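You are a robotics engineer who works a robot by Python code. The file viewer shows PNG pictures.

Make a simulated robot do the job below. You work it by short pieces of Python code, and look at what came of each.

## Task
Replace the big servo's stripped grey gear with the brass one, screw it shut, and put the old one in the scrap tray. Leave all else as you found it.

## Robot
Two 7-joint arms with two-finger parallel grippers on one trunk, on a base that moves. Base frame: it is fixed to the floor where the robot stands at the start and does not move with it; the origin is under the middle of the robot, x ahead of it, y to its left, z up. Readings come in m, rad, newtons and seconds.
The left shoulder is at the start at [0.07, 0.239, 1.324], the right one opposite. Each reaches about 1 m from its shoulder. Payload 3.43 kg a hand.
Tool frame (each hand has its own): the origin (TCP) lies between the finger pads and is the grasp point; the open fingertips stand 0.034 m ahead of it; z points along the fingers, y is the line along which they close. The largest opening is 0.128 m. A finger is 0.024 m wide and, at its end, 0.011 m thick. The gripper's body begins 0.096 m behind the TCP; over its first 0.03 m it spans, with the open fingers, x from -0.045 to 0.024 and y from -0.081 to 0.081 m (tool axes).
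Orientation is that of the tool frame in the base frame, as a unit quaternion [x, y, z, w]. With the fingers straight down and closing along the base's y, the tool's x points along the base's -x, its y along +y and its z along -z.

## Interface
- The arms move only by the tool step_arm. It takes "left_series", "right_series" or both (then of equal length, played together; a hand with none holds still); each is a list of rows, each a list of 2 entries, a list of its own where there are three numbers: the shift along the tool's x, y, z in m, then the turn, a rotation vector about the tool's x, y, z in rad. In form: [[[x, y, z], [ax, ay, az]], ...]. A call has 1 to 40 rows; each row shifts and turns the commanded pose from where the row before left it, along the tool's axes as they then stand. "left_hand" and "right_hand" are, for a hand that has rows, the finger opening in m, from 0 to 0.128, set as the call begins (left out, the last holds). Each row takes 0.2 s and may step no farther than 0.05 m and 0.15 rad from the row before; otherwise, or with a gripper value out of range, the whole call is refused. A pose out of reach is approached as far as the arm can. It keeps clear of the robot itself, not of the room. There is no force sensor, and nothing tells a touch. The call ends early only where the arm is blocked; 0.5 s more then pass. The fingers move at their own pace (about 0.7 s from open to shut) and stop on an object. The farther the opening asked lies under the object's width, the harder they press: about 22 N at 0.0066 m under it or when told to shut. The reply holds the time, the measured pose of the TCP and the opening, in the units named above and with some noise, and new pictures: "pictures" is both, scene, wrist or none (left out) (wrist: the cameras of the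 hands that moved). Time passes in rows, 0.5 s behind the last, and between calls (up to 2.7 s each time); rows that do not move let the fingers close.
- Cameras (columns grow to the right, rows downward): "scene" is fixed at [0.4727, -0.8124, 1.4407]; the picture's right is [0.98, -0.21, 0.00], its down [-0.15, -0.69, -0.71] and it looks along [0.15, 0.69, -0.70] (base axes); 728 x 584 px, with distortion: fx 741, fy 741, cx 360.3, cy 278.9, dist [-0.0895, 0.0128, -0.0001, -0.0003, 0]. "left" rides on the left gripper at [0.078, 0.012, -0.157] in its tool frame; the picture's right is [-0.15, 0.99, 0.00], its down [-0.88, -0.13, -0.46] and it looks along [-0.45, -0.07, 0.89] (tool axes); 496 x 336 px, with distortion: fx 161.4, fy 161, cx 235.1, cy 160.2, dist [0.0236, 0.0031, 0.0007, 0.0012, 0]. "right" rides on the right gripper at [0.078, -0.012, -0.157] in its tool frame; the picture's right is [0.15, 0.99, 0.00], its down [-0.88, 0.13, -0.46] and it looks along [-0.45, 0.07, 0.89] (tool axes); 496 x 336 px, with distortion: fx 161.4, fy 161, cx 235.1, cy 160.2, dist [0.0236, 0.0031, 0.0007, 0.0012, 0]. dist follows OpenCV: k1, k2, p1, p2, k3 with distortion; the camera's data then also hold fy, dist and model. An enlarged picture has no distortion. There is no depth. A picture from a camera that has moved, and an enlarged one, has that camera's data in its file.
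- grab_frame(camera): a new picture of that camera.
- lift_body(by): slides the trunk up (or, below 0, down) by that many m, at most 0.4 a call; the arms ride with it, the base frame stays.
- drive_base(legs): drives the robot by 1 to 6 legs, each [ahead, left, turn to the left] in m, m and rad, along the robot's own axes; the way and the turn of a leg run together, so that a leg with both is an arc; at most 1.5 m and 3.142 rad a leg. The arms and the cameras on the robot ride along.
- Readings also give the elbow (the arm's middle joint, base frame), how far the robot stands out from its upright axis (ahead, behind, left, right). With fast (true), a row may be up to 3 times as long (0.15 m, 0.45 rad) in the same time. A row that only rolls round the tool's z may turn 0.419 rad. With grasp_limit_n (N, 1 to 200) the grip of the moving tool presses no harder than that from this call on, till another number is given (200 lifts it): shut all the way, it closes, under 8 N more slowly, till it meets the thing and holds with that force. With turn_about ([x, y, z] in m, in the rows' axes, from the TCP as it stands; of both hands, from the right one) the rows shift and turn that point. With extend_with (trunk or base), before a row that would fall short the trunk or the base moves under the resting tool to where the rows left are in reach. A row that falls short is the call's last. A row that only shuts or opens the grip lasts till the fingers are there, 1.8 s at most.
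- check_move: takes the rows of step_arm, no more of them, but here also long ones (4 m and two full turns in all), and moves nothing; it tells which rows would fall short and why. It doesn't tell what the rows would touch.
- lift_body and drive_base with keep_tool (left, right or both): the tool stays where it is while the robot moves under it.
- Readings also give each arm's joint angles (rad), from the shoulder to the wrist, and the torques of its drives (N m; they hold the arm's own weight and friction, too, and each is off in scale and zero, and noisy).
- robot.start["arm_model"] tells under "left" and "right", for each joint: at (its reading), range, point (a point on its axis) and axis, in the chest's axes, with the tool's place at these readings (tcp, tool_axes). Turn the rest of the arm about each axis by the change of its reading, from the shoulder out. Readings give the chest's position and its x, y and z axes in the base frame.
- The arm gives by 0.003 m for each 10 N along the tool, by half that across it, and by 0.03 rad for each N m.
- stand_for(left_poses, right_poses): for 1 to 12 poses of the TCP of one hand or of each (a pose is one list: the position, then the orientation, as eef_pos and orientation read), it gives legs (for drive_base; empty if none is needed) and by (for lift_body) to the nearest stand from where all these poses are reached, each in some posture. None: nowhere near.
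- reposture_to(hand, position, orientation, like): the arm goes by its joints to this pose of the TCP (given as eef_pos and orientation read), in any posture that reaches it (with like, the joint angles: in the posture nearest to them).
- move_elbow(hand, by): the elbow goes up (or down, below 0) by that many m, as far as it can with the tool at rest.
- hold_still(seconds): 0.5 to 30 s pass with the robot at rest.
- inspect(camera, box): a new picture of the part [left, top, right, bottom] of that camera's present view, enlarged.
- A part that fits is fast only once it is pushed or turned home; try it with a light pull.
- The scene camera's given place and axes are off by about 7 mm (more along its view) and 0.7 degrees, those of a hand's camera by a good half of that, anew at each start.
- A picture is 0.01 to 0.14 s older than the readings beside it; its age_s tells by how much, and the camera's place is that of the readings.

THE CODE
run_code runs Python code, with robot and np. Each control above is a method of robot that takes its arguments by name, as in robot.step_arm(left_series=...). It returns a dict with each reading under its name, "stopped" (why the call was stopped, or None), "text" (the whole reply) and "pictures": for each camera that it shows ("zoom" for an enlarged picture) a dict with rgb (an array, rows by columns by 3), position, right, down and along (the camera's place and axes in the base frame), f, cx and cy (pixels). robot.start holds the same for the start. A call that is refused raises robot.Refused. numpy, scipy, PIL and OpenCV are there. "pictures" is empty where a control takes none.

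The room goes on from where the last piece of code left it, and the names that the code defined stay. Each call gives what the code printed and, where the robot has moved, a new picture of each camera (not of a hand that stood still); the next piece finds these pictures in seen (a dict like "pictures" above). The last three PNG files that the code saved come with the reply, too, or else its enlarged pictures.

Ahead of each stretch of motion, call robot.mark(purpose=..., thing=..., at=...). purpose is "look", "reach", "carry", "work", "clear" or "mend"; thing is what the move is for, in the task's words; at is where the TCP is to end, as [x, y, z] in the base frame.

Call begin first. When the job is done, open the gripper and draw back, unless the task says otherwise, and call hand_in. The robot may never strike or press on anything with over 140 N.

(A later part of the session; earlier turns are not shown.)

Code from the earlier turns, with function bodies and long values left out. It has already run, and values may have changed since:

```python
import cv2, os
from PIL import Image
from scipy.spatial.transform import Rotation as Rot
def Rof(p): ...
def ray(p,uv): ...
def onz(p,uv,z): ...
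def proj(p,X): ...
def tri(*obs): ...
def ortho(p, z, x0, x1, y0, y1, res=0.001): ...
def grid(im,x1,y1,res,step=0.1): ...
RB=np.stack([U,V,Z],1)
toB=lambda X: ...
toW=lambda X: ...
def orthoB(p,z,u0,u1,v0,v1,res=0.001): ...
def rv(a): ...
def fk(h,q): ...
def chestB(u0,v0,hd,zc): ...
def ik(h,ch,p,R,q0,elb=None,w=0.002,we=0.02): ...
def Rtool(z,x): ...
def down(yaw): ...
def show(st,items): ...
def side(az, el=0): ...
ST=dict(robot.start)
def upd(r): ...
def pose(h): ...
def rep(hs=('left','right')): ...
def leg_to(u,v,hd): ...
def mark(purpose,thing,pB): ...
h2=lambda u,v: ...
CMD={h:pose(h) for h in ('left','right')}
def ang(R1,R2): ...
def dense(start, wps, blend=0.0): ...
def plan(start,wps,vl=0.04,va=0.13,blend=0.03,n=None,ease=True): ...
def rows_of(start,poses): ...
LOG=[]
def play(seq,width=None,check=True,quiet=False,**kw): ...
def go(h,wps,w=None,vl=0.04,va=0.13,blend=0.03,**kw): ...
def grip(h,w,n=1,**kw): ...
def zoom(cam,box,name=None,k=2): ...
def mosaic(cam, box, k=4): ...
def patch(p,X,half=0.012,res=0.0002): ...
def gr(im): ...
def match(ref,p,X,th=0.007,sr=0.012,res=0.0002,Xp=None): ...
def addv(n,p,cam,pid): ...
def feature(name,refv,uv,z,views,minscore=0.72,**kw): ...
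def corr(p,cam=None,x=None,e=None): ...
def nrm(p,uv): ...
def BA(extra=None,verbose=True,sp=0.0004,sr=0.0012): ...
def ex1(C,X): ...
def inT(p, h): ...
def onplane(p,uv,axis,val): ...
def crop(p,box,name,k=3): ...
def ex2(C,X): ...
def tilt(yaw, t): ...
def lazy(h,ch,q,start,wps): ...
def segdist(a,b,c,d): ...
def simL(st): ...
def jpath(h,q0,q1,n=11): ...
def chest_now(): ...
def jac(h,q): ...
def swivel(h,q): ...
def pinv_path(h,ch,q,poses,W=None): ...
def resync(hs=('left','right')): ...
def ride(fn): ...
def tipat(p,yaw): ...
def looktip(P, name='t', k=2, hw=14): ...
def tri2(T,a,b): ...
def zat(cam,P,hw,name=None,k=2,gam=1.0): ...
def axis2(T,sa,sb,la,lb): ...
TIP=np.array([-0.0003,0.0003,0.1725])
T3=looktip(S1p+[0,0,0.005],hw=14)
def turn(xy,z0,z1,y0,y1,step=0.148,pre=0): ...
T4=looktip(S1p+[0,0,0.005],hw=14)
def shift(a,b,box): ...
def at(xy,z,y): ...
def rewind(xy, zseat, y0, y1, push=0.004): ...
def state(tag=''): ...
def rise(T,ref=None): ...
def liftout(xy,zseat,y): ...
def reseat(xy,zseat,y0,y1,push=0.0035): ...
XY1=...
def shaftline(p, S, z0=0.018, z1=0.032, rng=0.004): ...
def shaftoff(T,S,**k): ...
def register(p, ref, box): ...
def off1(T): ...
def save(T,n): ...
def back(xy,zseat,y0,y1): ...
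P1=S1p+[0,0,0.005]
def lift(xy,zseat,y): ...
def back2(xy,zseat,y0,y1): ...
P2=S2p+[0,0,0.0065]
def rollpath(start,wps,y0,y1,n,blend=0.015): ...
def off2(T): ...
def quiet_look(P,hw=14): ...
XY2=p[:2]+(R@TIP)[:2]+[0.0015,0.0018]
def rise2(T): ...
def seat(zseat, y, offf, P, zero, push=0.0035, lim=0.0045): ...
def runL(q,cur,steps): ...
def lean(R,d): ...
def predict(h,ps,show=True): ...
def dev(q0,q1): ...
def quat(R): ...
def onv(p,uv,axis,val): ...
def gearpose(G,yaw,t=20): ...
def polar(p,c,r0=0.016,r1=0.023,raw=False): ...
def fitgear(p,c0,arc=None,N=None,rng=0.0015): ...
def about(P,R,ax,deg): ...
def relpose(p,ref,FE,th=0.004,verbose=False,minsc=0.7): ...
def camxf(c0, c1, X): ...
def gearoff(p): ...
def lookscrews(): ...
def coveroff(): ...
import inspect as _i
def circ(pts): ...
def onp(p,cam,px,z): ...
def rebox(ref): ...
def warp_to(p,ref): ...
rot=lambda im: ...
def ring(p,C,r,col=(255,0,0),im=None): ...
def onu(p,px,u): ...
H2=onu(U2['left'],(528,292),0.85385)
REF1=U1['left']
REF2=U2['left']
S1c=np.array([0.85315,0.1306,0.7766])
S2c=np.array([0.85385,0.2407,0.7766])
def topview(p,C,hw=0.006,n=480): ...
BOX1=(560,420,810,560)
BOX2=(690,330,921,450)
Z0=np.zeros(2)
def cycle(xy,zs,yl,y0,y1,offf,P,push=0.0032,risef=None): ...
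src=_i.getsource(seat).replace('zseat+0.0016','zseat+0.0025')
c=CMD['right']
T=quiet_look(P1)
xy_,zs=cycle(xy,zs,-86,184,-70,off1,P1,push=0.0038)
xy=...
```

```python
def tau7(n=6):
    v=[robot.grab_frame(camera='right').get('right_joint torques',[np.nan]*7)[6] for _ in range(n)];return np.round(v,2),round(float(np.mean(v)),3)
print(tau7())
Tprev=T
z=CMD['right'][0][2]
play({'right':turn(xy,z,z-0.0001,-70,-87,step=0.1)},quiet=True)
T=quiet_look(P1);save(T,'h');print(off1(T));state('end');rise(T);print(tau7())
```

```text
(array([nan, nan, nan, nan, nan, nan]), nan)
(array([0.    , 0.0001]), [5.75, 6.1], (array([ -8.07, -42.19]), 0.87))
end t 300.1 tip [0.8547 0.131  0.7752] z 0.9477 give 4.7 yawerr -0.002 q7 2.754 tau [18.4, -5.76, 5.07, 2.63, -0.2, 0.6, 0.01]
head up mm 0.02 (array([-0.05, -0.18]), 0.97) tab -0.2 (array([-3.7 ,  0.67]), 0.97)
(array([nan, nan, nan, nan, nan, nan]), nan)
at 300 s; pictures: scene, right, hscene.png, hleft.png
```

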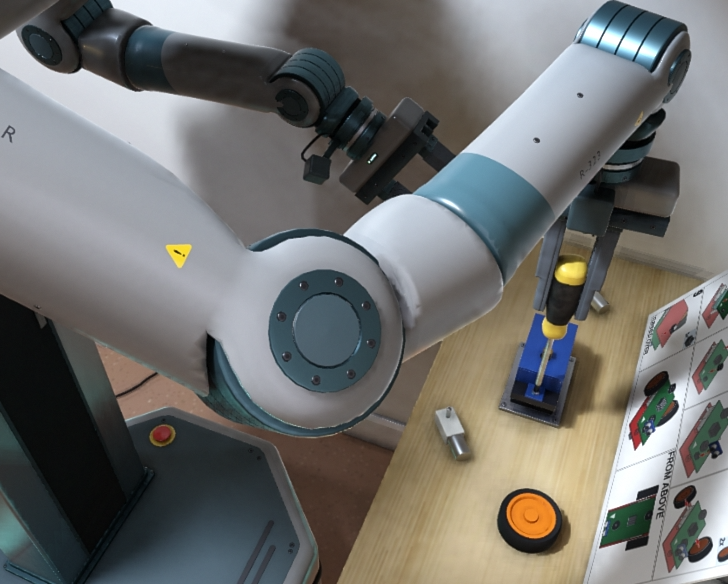

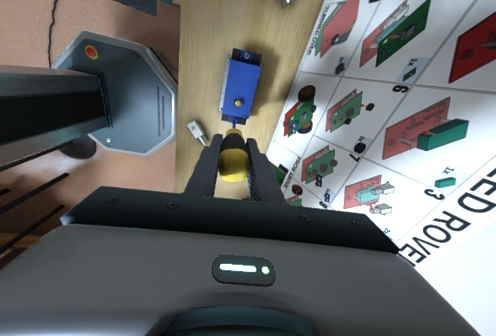

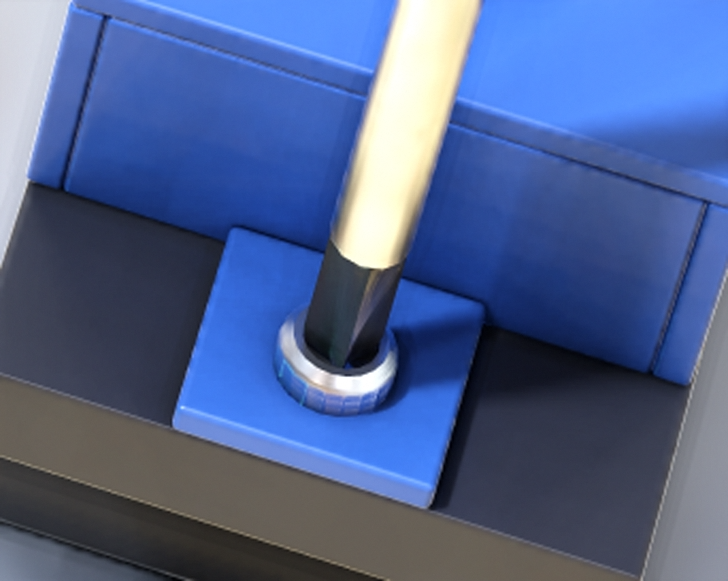

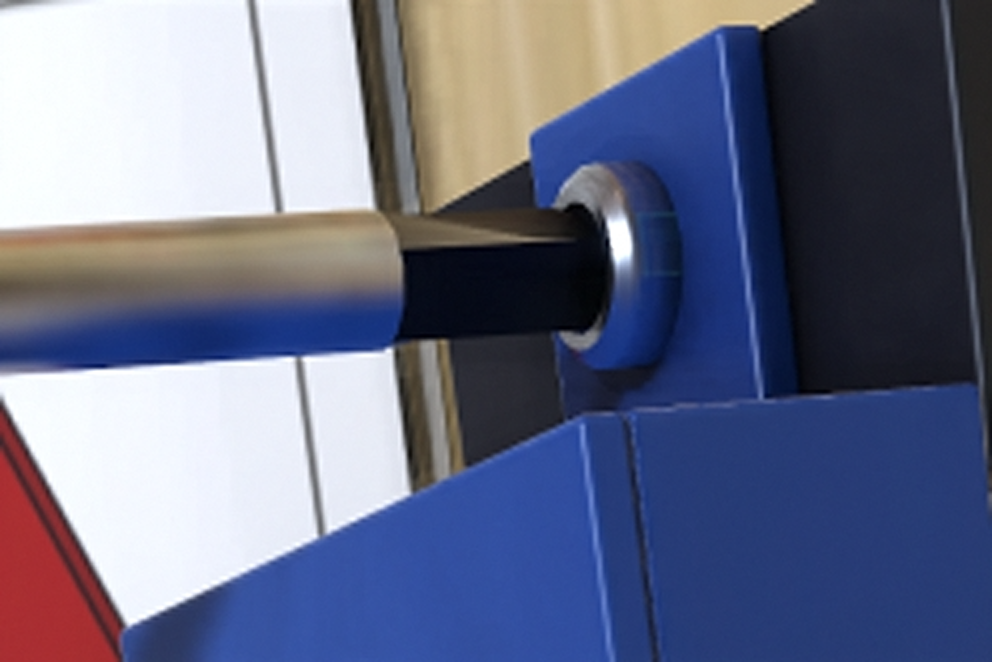

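```python
for st,c in LOG:
    if 30<st['time']<50 or 106<st['time']<122:
        R_=RB.T@Rot.from_quat(st['right_orientation']).as_matrix()
        print(st['time'],round(np.degrees(np.arctan2(-R_[1,0],-R_[0,0])),1),st['right_joint torques'][6],round(toB(np.array(st['right_eef_pos']))[2],4),st['right_width'])
print(ST["right joints allow a turn about the tool's z of"],ST['right_width'])
z=CMD['right'][0][2]
for y in (-100,-106,-112):
    ps=turn(xy,z,z,-87,y,step=0.08);print(y,robot.check_move(right_series=rows_of(CMD['right'],ps))['text'][:200]);predict('right',ps)
```

```text
32.0 -87.7 0.02 0.9564 0.0291
33.2 -88.1 -0.07 0.9471 0.0291
37.4 47.0 -0.06 0.9467 0.0291
42.7 -110.0 -0.01 0.948 0.0291
46.6 -22.7 -0.05 0.9487 0.0291
108.5 -88.5 0.02 0.9577 0.0291
109.7 -88.3 -0.02 0.9482 0.0291
118.5 -117.5 -0.04 0.9483 0.0291
121.9 -30.0 0.04 0.9541 0.029
[0.349, -5.934] 0.029
-100 every row is in reach
right end [ 0.86 -0.14 -1.16  1.29  0.74 -1.76  2.94] sw 45 margins [2.01 0.27 1.37 1.22 2.09 0.25 0.06] elbow v max -0.173 end [ 0.71 -0.17  1.14]
-106 every row is in reach
right end [ 0.85 -0.14 -1.14  1.29  0.72 -1.77  3.03] sw 44 margins [ 2.    0.26  1.37  1.22  2.09  0.24 -0.03] elbow v max -0.171 end [ 0.7  -0.17  1.14]
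-112 every row is in reach
right end [ 0.84 -0.15 -1.12  1.29  0.7  -1.78  3.12] sw 42 margins [ 1.99  0.25  1.37  1.22  2.09  0.23 -0.12] elbow v max -0.169 end [ 0.7  -0.17  1.13]
at 300 s; pictures: scene
```

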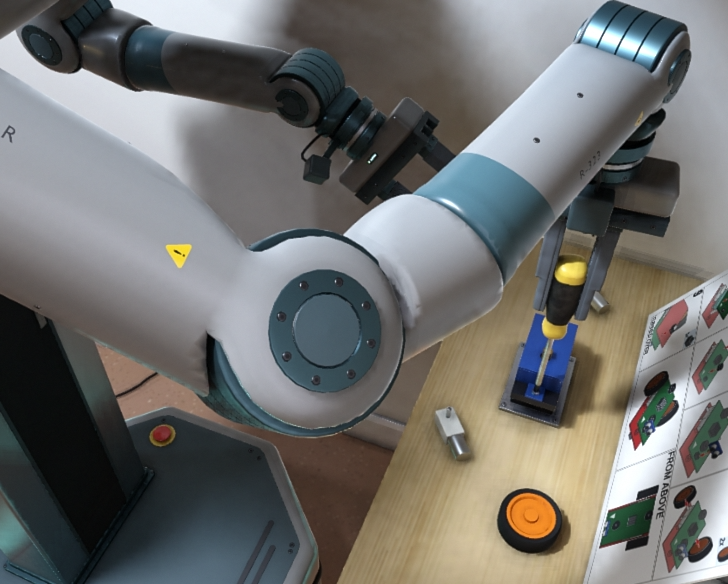

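```python
Tprev=T
z=CMD['right'][0][2]
play({'right':turn(xy,z,z,-87,-102,step=0.09)},quiet=True)
T=quiet_look(P1);save(T,'h');print(off1(T));state('end');rise(T)
```

```text
(array([0.    , 0.0001]), [5.6, 6.15], (array([ -6.23, -40.32]), 0.8))
end t 301.2 tip [0.8527 0.1301 0.7742] z 0.9467 give 3.7 yawerr -0.005 q7 2.979 tau [18.69, -6.81, 4.45, 2.92, 0.06, 0.8, 0.02]
head up mm -0.0 (array([-0.19, -0.04]), 0.98) tab -0.22 (array([-3.44,  0.93]), 0.97)
at 301 s; pictures: scene, right, hscene.png, hleft.png
```

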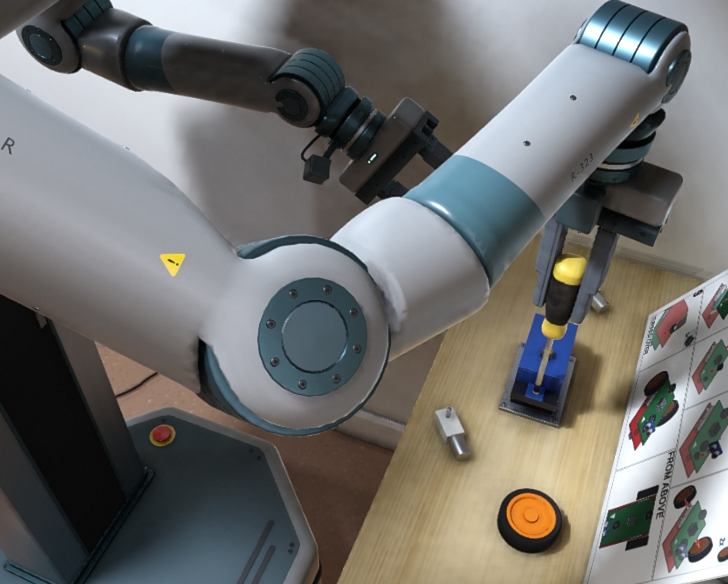

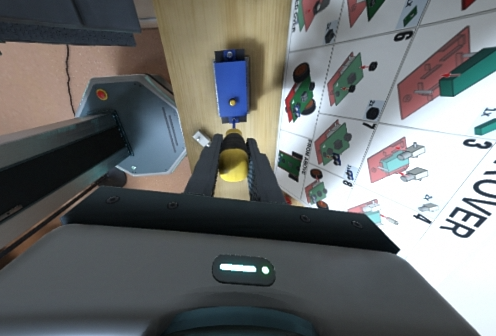

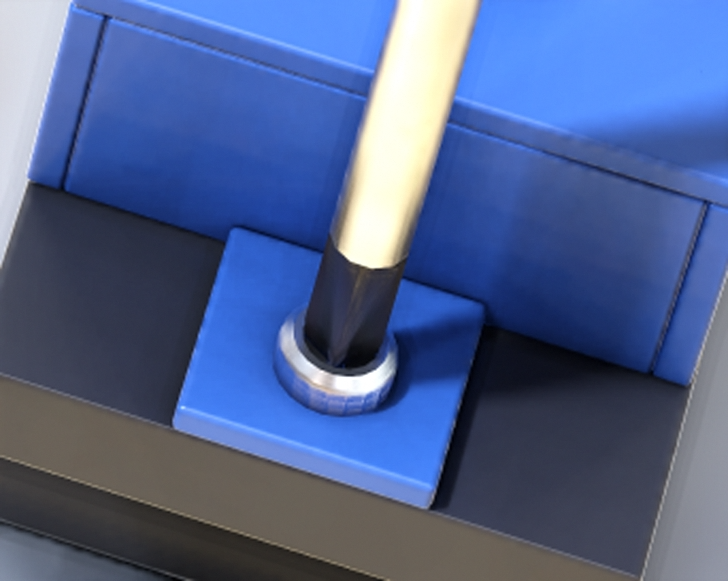

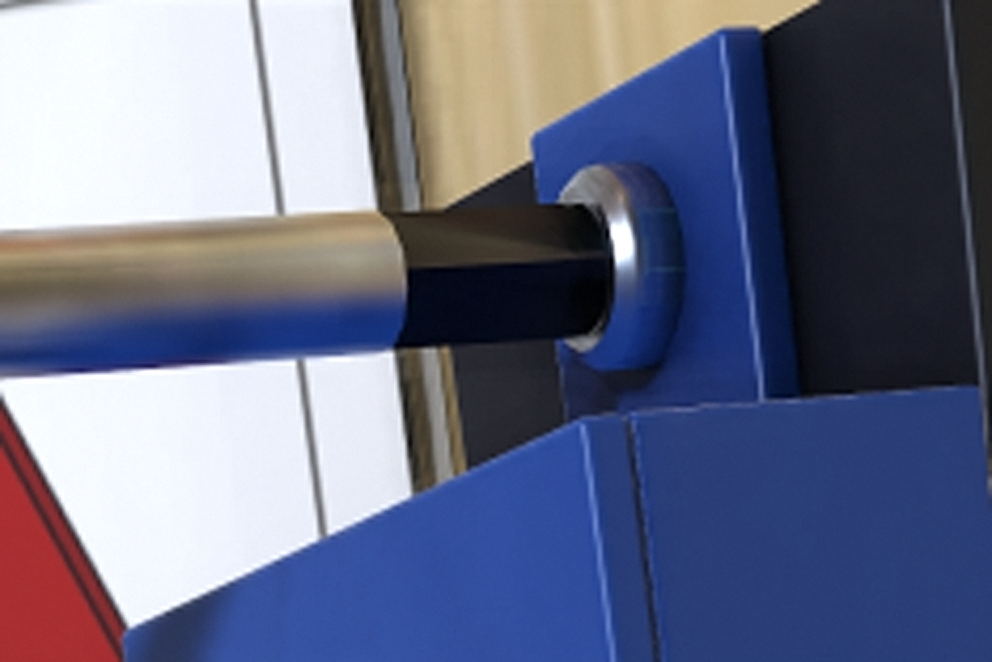

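```python
back(xy,zs,-102,-12)
Th1=quiet_look(P1);print(off1(Th1));rise(Th1)
def hl(Tx,ref,box): return register(Tx['left'],ref,box)
Image.fromarray(np.hstack([topview(Th1['scene'],S1c),topview(hl(Th1,REF1,BOX1),S1c+[0.00015,0,0])])).save('a.png')
save(Th1,'h')
```

```text
(array([0.0002, 0.001 ]), [5.6, 6.15], (array([ -6.88, -47.78]), 0.81))
head up mm 0.01 (array([-0.22, -0.13]), 0.87) tab -0.25 (array([-3.43,  1.13]), 0.97)
at 303 s; pictures: scene, right, a.png, hscene.png, hleft.png
```

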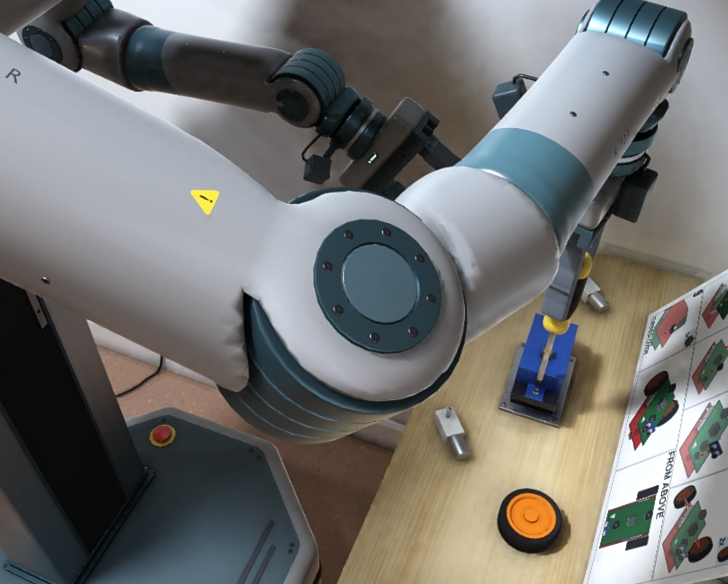

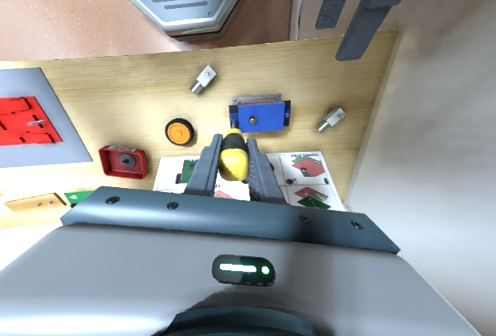

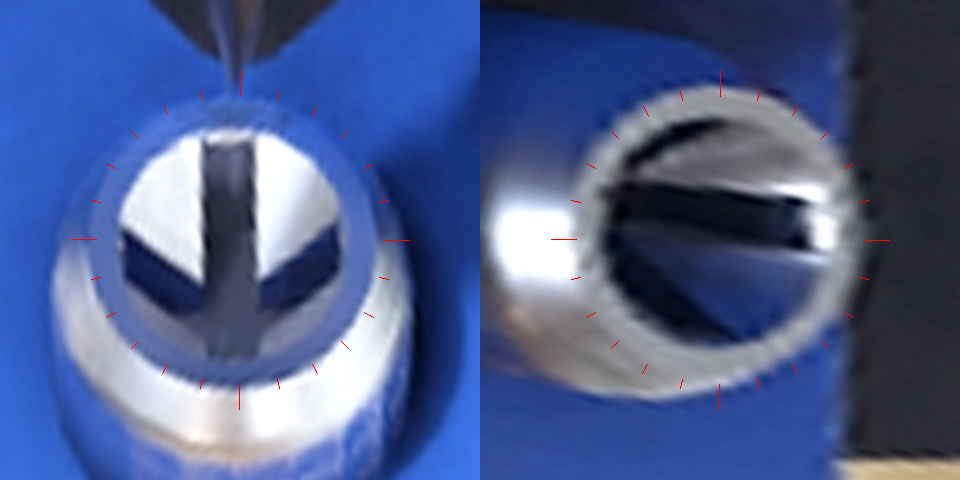

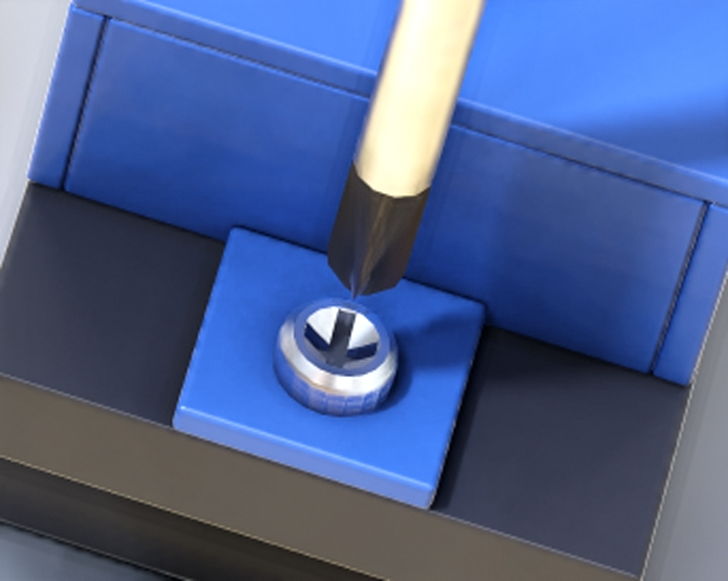

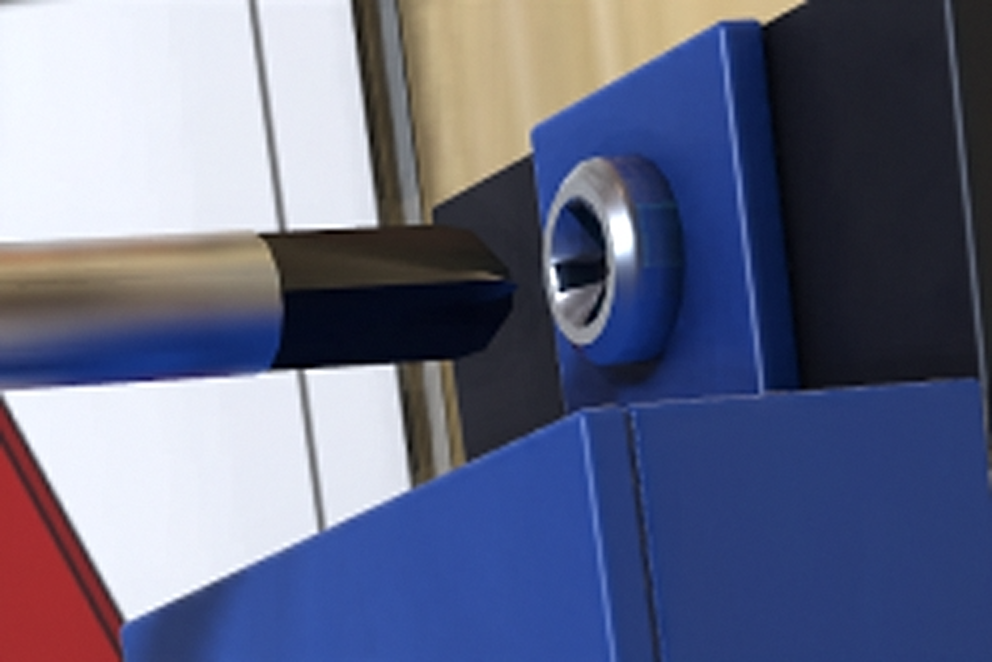

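```python
n=seat(zs,-9,off1,P1,Z0,push=0.0042)
if n is not None:
    xy=n;y=-9;SN=[]
    for k in range(3):
        play({'right':turn(xy,zs-0.0042,zs-0.0042,y,y-10,step=0.1)},quiet=True);y-=10
        T=quiet_look(P1);SN.append(T);state(str(y));rise(T)
        if ST['right_joint torques'][6]>0.13 or pose('right')[0][2]>zs+0.0022: break
    Image.fromarray(np.hstack([t['scene']['rgb'][150:450,220:460] for t in SN])).resize((480*len(SN),600),Image.BICUBIC).save('a.png')
    Image.fromarray(np.vstack([t['left']['rgb'][140:400,200:760] for t in SN])).save('b.png')
```

```text
hover off mm [0.2  0.95] [5.6, 6.15] 0.81 z 0.9545 aim drift [0.1 1.4 0.6]
  in t 303.9 tip [0.8537 0.1304 0.7755] z 0.948 give 5.3 yawerr -0.013 q7 1.524 tau [20.2, -3.18, 5.14, 1.33, -0.24, 0.22, -0.04]
  seated off mm [ 0.05 -0.14]
-19 t 304.8 tip [0.8535 0.1305 0.7754] z 0.9479 give 5.2 yawerr -0.003 q7 1.679 tau [18.17, -2.89, 4.74, 0.93, -0.14, 0.07, 0.04]
head up mm -0.0 (array([0.01, 0.01]), 0.96) tab -0.25 (array([-3.15,  1.2 ]), 0.97)
-29 t 305.6 tip [0.8538 0.1306 0.7754] z 0.9479 give 5.2 yawerr -0.005 q7 1.838 tau [18.45, -3.16, 5.2, 1.04, -0.37, 0.17, 0.08]
head up mm -0.0 (array([-0.11, -0.03]), 0.98) tab -0.25 (array([-2.7 ,  1.38]), 0.97)
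-39 t 306.5 tip [0.8538 0.1306 0.7754] z 0.9479 give 5.2 yawerr -0.008 q7 1.995 tau [18.66, -3.59, 5.08, 1.37, -0.36, 0.3, 0.12]
head up mm -0.01 (array([0.13, 0.12]), 0.96) tab -0.27 (array([-2.04,  1.73]), 0.98)
at 307 s; pictures: scene, right, a.png, b.png
```

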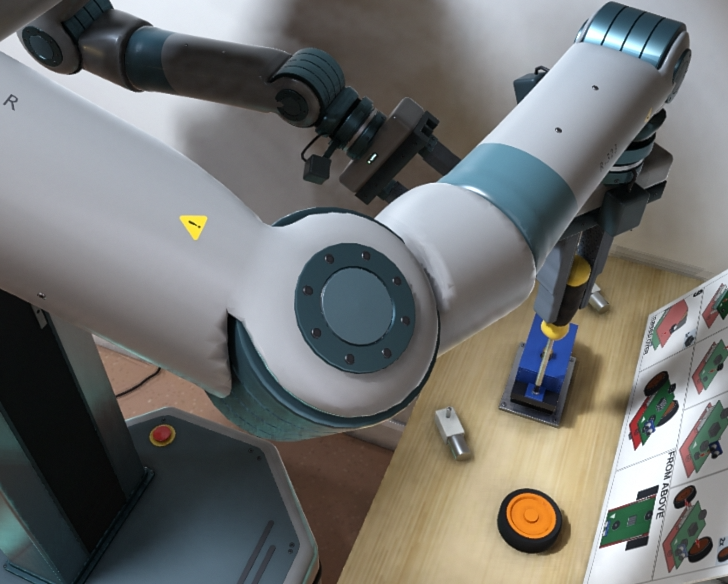

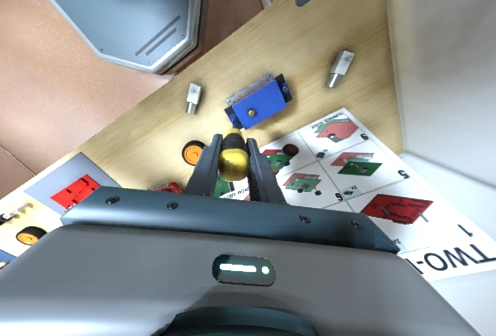

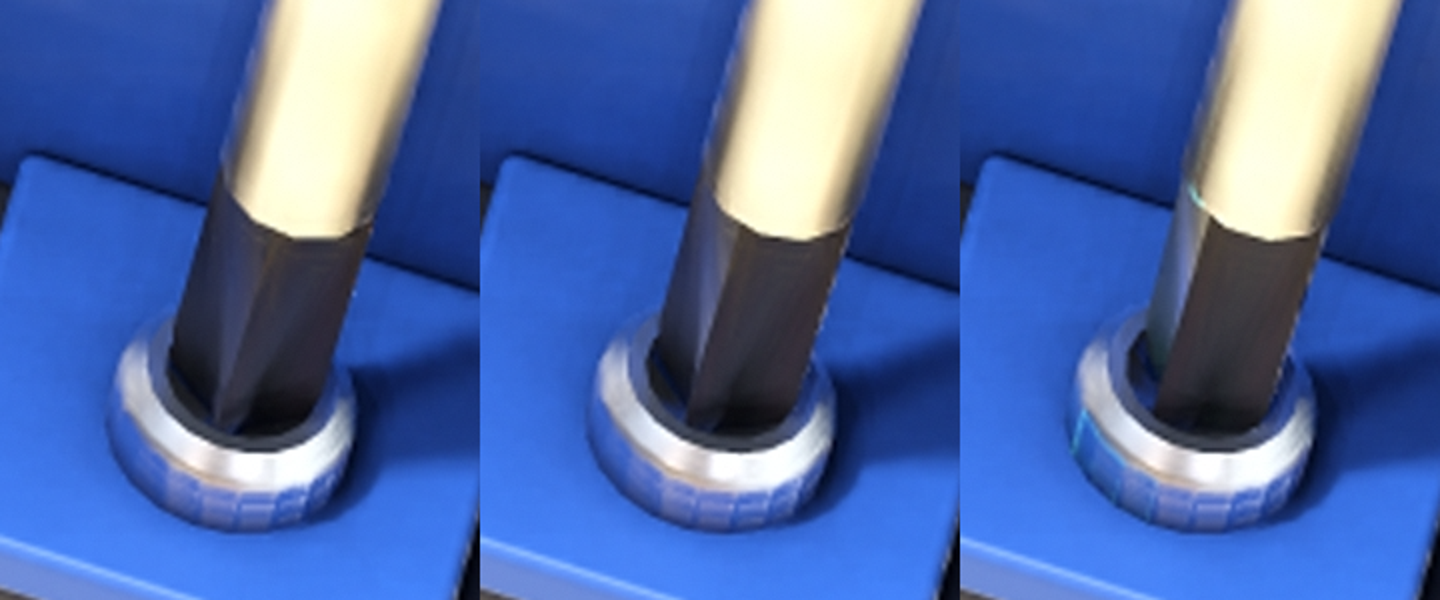

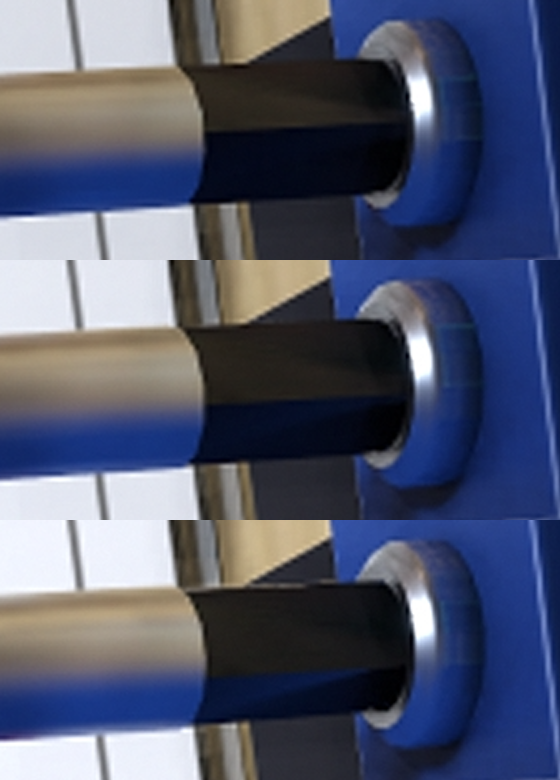

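```python
for nm in('T3','T4','T5','To'):
    TT=globals()[nm];st=TT['scene']['st'];R_=RB.T@Rot.from_quat(st['right_orientation']).as_matrix()
    print(nm,st['time'],round(np.degrees(np.arctan2(-R_[1,0],-R_[0,0])),1));rise(TT)
zr=zat('right',S1c,9,'c')
Image.fromarray(np.hstack([topview(t['scene'],S1c) for t in [Th1]+SN])).save('a.png')
Image.fromarray(np.hstack([topview(hl(t,REF1,BOX1),S1c) for t in [Th1]+SN])).save('b.png')
```

```text
T3 33.2 -88.1
head up mm -0.0 (array([-0.02,  0.  ]), 1.0) tab 0.0 (array([ 0., -0.]), 1.0)
T4 37.4 47.0
head up mm 0.24 (array([ 0.5 , -1.94]), 0.95) tab 0.28 (array([ 1.14, -2.09]), 0.92)
T5 42.7 -110.0
head up mm 0.69 (array([ 1.57, -5.48]), 0.96) tab 0.28 (array([ 1.13, -2.08]), 0.91)
To 103.7 -110.4
head up mm 3.15 (array([  6.78, -25.08]), 0.81) tab 0.28 (array([ 1.11, -2.07]), 0.91)
at 307 s; pictures: c.png, a.png, b.png
```

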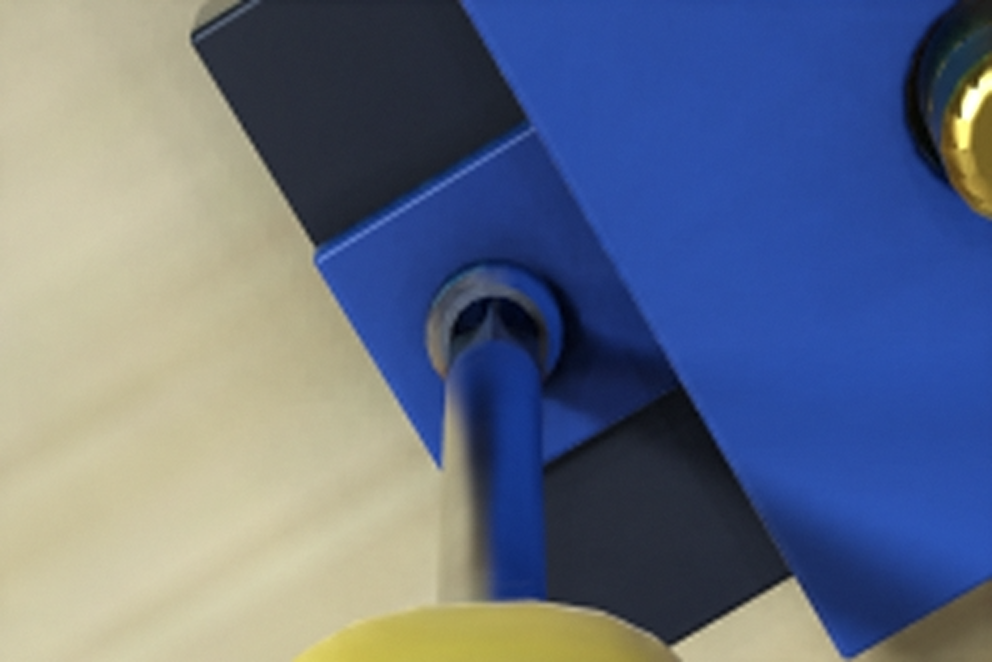

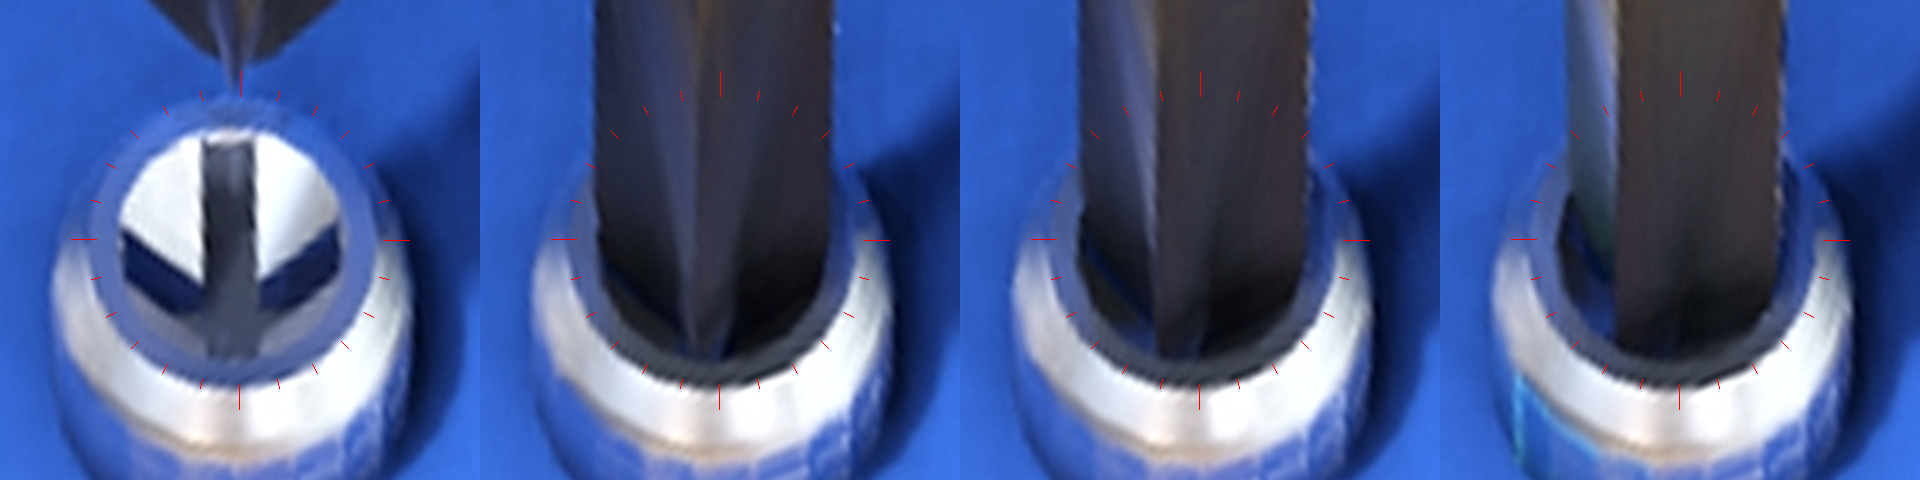

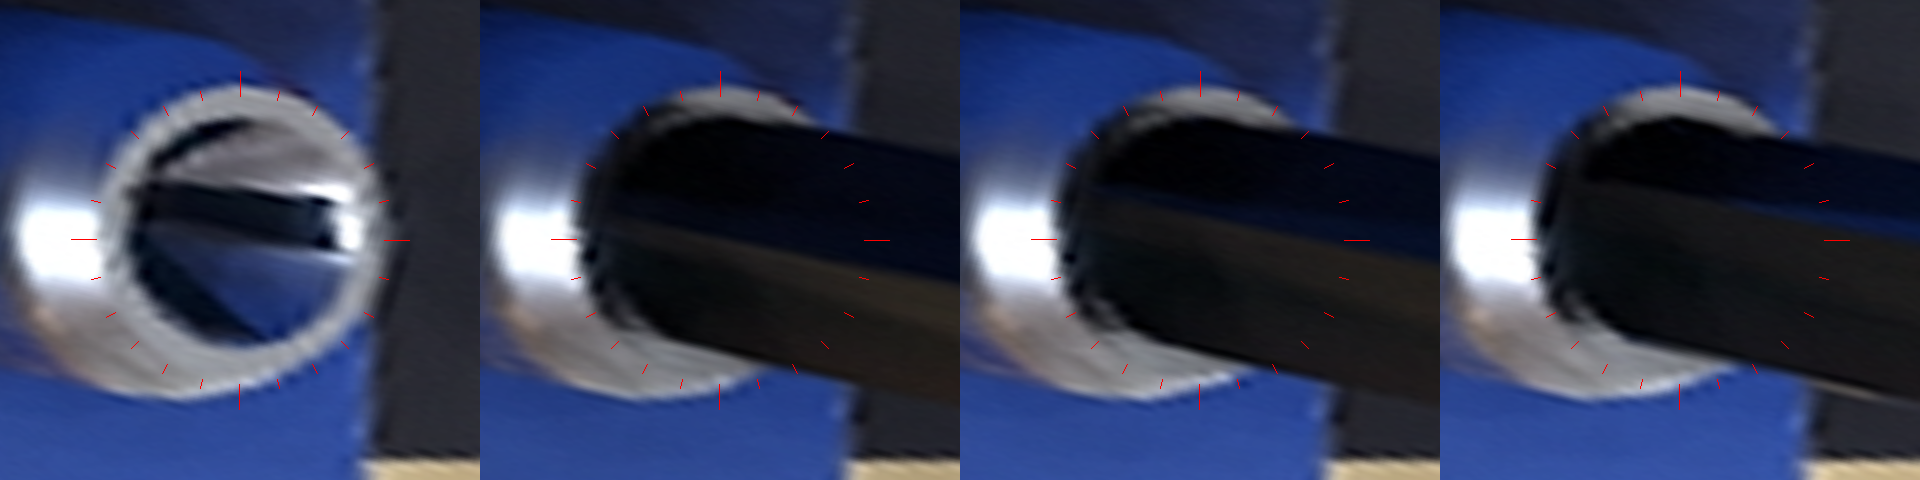

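```python
play({'right':turn(xy,zs-0.0042,zs-0.0042,y,y-12,step=0.11)},quiet=True);y-=12
T=quiet_look(P1);SN.append(T);state(str(y));rise(T)
Image.fromarray(np.hstack([topview(t['scene'],S1c) for t in SN[-3:]])).save('a.png')
save(T,'h')
```

```text
-51 t 307.4 tip [0.8535 0.1301 0.7757] z 0.9482 give 5.5 yawerr -0.007 q7 2.194 tau [17.87, -3.61, 4.38, 1.77, -0.12, 0.12, 0.09]
head up mm -0.03 (array([-0.09,  0.26]), 0.95) tab -0.29 (array([-1.42,  2.09]), 0.97)
at 307 s; pictures: scene, right, a.png, hscene.png, hleft.png
```

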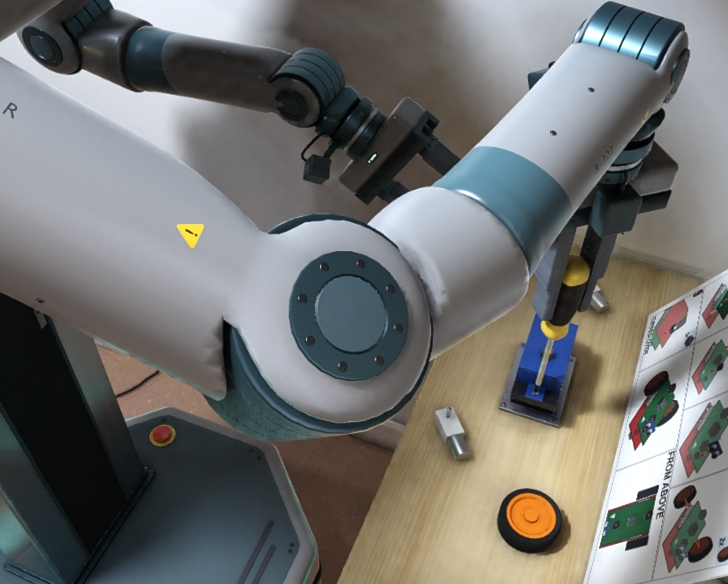

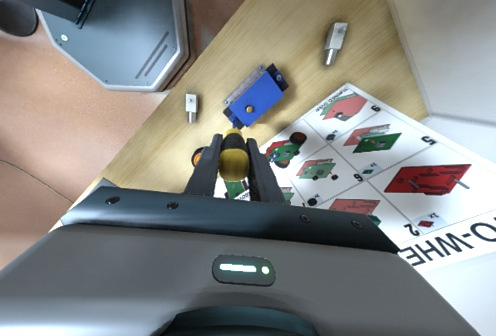

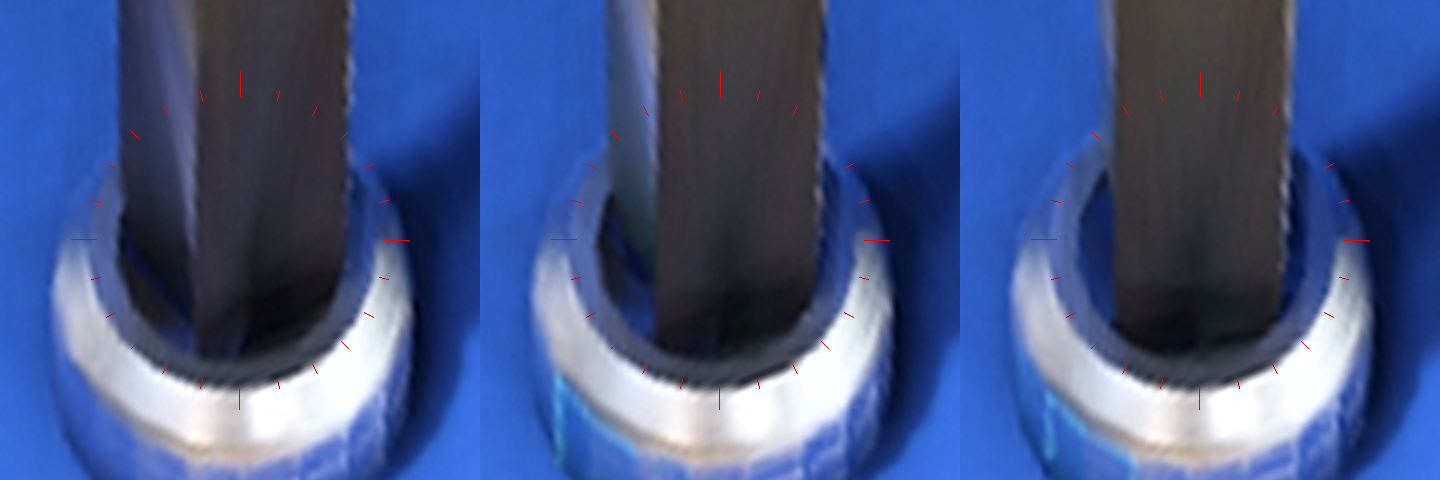

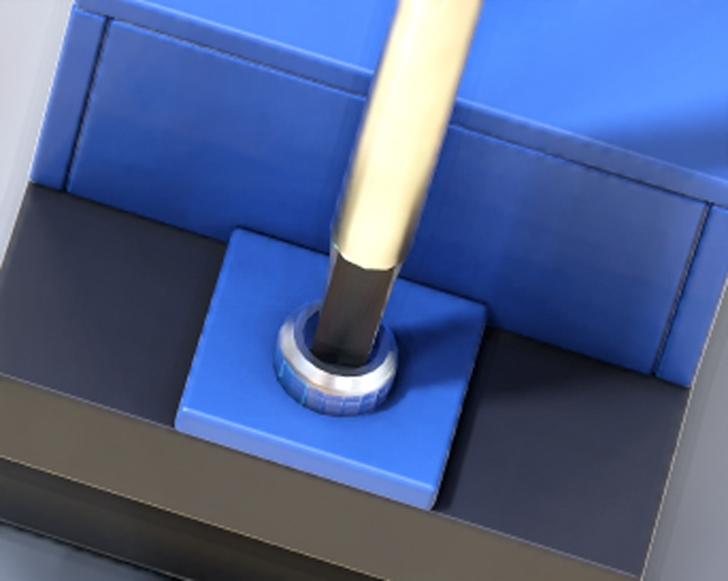

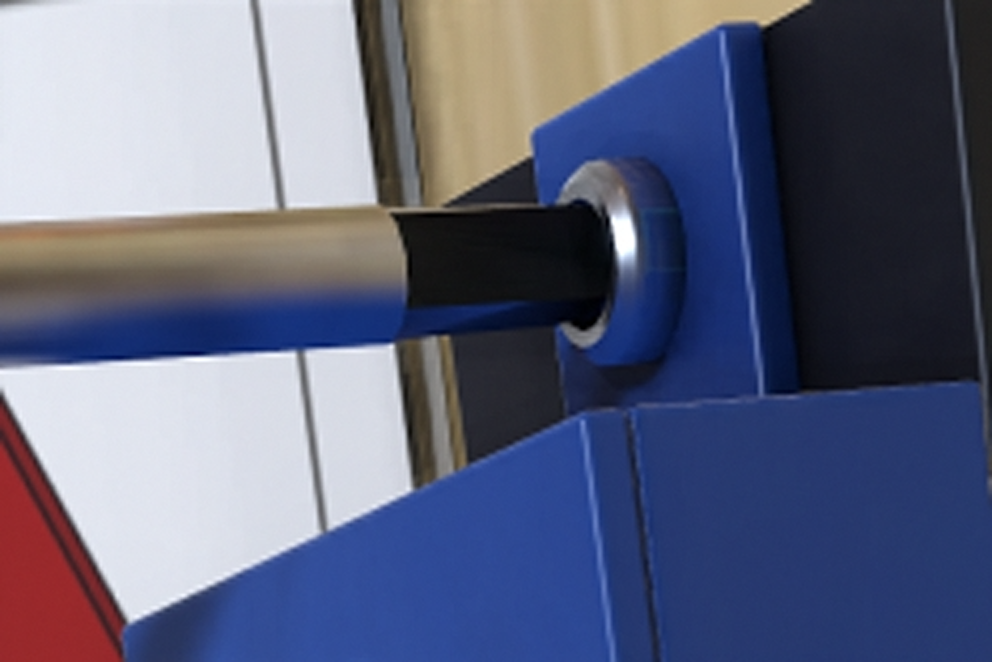

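```python
def fine(a,b,box,k=6,m=4):
    l,t,r,bt=box
    f=lambda p:cv2.resize(cv2.GaussianBlur(p['rgb'][t-m-4:bt+m+4,l-m-4:r+m+4].astype('f4'),(0,0),1.0),None,fx=k,fy=k,interpolation=cv2.INTER_CUBIC)
    g=lambda im:np.dstack([np.gradient(im[...,0],axis=0),np.gradient(im[...,0],axis=1),np.gradient(im[...,1],axis=0),np.gradient(im[...,1],axis=1)]).astype('f4')
    A=g(f(a));B=g(f(b));Tm=A[(m+4)*k:-(m+4)*k,(m+4)*k:-(m+4)*k]
    s=cv2.matchTemplate(B[4*k:-4*k,4*k:-4*k].copy(),Tm.copy(),cv2.TM_CCORR_NORMED);i,j=np.unravel_index(s.argmax(),s.shape)
    di=0.5*(s[i-1,j]-s[i+1,j])/(s[i-1,j]-2*s[i,j]+s[i+1,j]) if 0<i<s.shape[0]-1 else 0
    dj=0.5*(s[i,j-1]-s[i,j+1])/(s[i,j-1]-2*s[i,j]+s[i,j+1]) if 0<j<s.shape[1]-1 else 0
    return (np.array([j+dj,i+di])/k-m).round(2),round(float(s[i,j]),2)
for nm,t in [('T4',T4),('prev87',Tprev),('hover',Th1)]+[(str(i),t) for i,t in enumerate(SN)]:
    print(nm,fine(T3['scene'],t['scene'],(300,368,385,396)),'flange',fine(T3['scene'],t['scene'],(600,520,680,565)))
```

```text
T4 (array([ 0.07, -2.01]), 0.93) flange (array([ 0., -0.]), 0.99)
prev87 (array([-0.04, -0.05]), 0.94) flange (array([ 0., -0.]), 0.99)
hover (array([-0.04, -0.05]), 0.95) flange (array([0., 0.]), 0.99)
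0 (array([ 0.02, -0.01]), 0.93) flange (array([0., 0.]), 0.99)
1 (array([-0.03, -0.  ]), 0.99) flange (array([ 0., -0.]), 0.99)
2 (array([0.03, 0.02]), 0.94) flange (array([0., 0.]), 0.99)
3 (array([-0.07,  0.03]), 0.94) flange (array([-0.,  0.]), 0.99)
at 307 s; pictures: none, as the robot has not moved
```

```python
S5L=robot.grab_frame(camera='left')['pictures']['left']
V2=quiet_look(P2);pl=register(V2['left'],REF2,BOX2);print(pl['sc'])
zr=zat('right',S2c+[0,0,0.003],7)
Image.fromarray(np.hstack([topview(pl,H2),topview(zr,H2,hw=0.008)])).save('a.png')
Image.fromarray(ring(pl,H2,0.0035)).save('b.png')
Y0=237
c=CMD['right'];up=[at(xy,zs+0.003,y),at(xy,zs+0.012,y)]
dxy=xy-XY1;print(dxy)
tg=at(XY2,0.9575,Y0)[0]
ps=rollpath(up[-1],[(xy[0],xy[1],0.999),(tg[0],tg[1],0.999),tg],y,Y0,15)
print(np.array([p for p,R in ps]).round(3));predict('right',up+ps)
print(robot.check_move(right_series=rows_of(CMD['right'],up+ps))['text'][:200])
```

```text
(array([ -8.93, -29.77]), 0.95)
[-0.0019 -0.0006]
[[0.852 0.131 0.965]
 [0.852 0.131 0.978]
 [0.852 0.132 0.991]
 [0.852 0.141 0.999]
 [0.852 0.154 0.999]
 [0.853 0.167 0.999]
 [0.853 0.18  0.999]
 [0.853 0.193 0.999]
 [0.854 0.206 0.999]
 [0.854 0.219 0.999]
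 [0.854 0.231 0.998]
 [0.855 0.24  0.99 ]
 [0.855 0.241 0.977]
 [0.855 0.241 0.964]
 [0.855 0.241 0.958]]
right end [ 1.25 -0.39 -1.75  0.87  1.38 -1.34 -2.82] sw 87 margins [1.68 0.01 0.81 0.83 1.48 0.31 0.18] elbow v max -0.067 end [ 0.74 -0.07  1.28]
every row is in reach
at 307 s; pictures: scene, a.png, b.png
```

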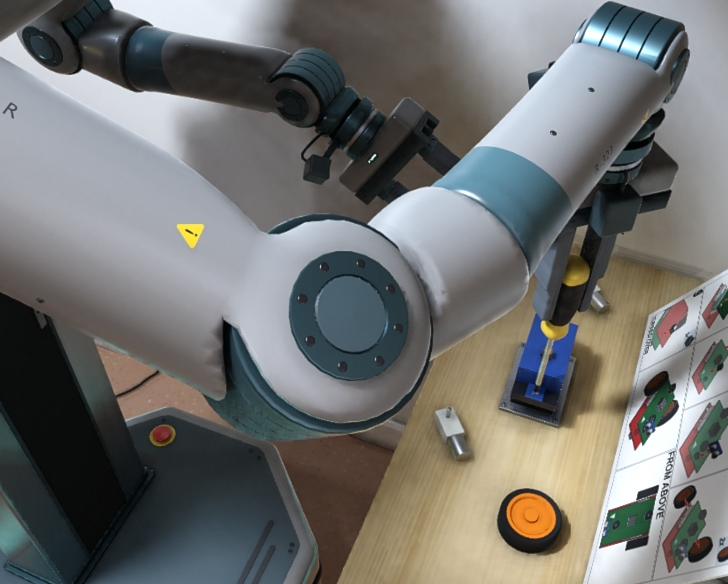

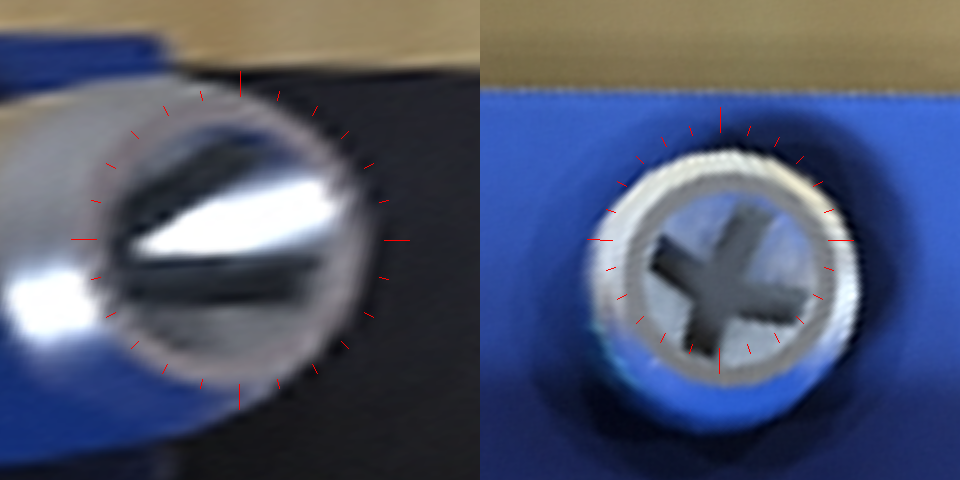

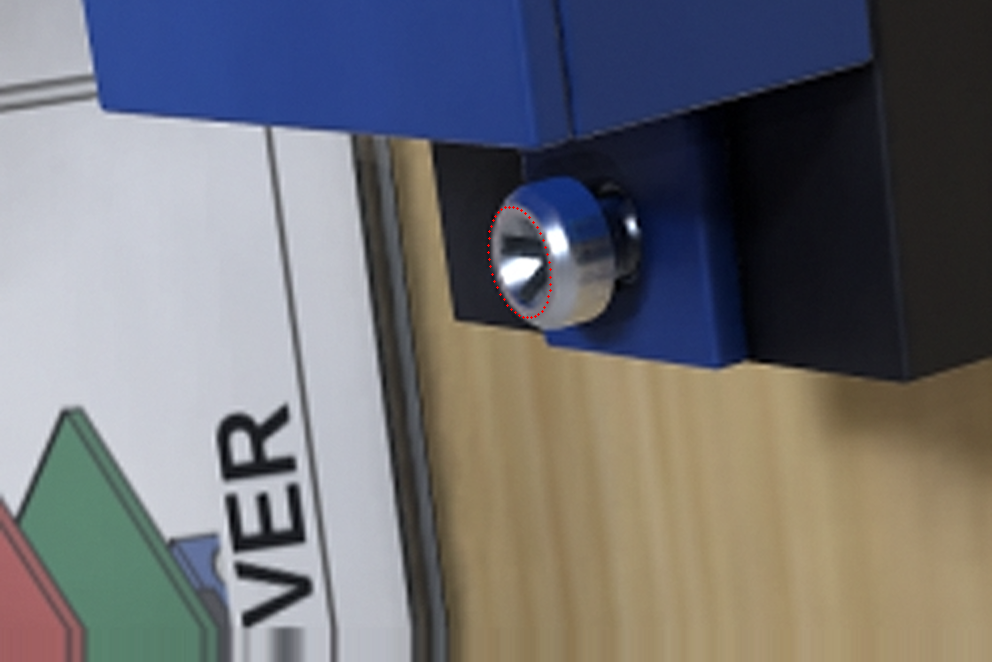

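```python
Y0=239
xy2=XY2+np.array([-0.0012,-0.0004]);tg=at(xy2,0.9570,Y0)[0]
ps=rollpath(up[-1],[(xy[0],xy[1],0.999),(tg[0],tg[1],0.999),tg],y,Y0,15)
mark('reach','second cover screw',at(XY2,0.950,Y0)[0])
play({'right':up+ps+[ps[-1]]},quiet=True,fast=True)
S5L=robot.grab_frame(camera='left')['pictures']['left']
T=quiet_look(P2);save(T,'h');print(off2(T));state()
E1=quiet_look(P1);Image.fromarray(topview(E1['scene'],S1c)).save('a.png');rise(E1)
```

```text
(array([ 0.0029, -0.0019]), [6.15, 5.85], (array([-10.76, -28.74]), 0.92))
 t 311.4 tip [0.858  0.2384 0.7833] z 0.9558 give -1.2 yawerr -0.012 q7 -2.819 tau [24.14, -5.59, 7.65, -0.03, -0.12, 0.15, -0.06]
head up mm -0.03 (array([-0.09,  0.23]), 0.92) tab -0.28 (array([-1.33,  2.04]), 0.97)
at 311 s; pictures: scene, right, hscene.png, hleft.png, a.png
```

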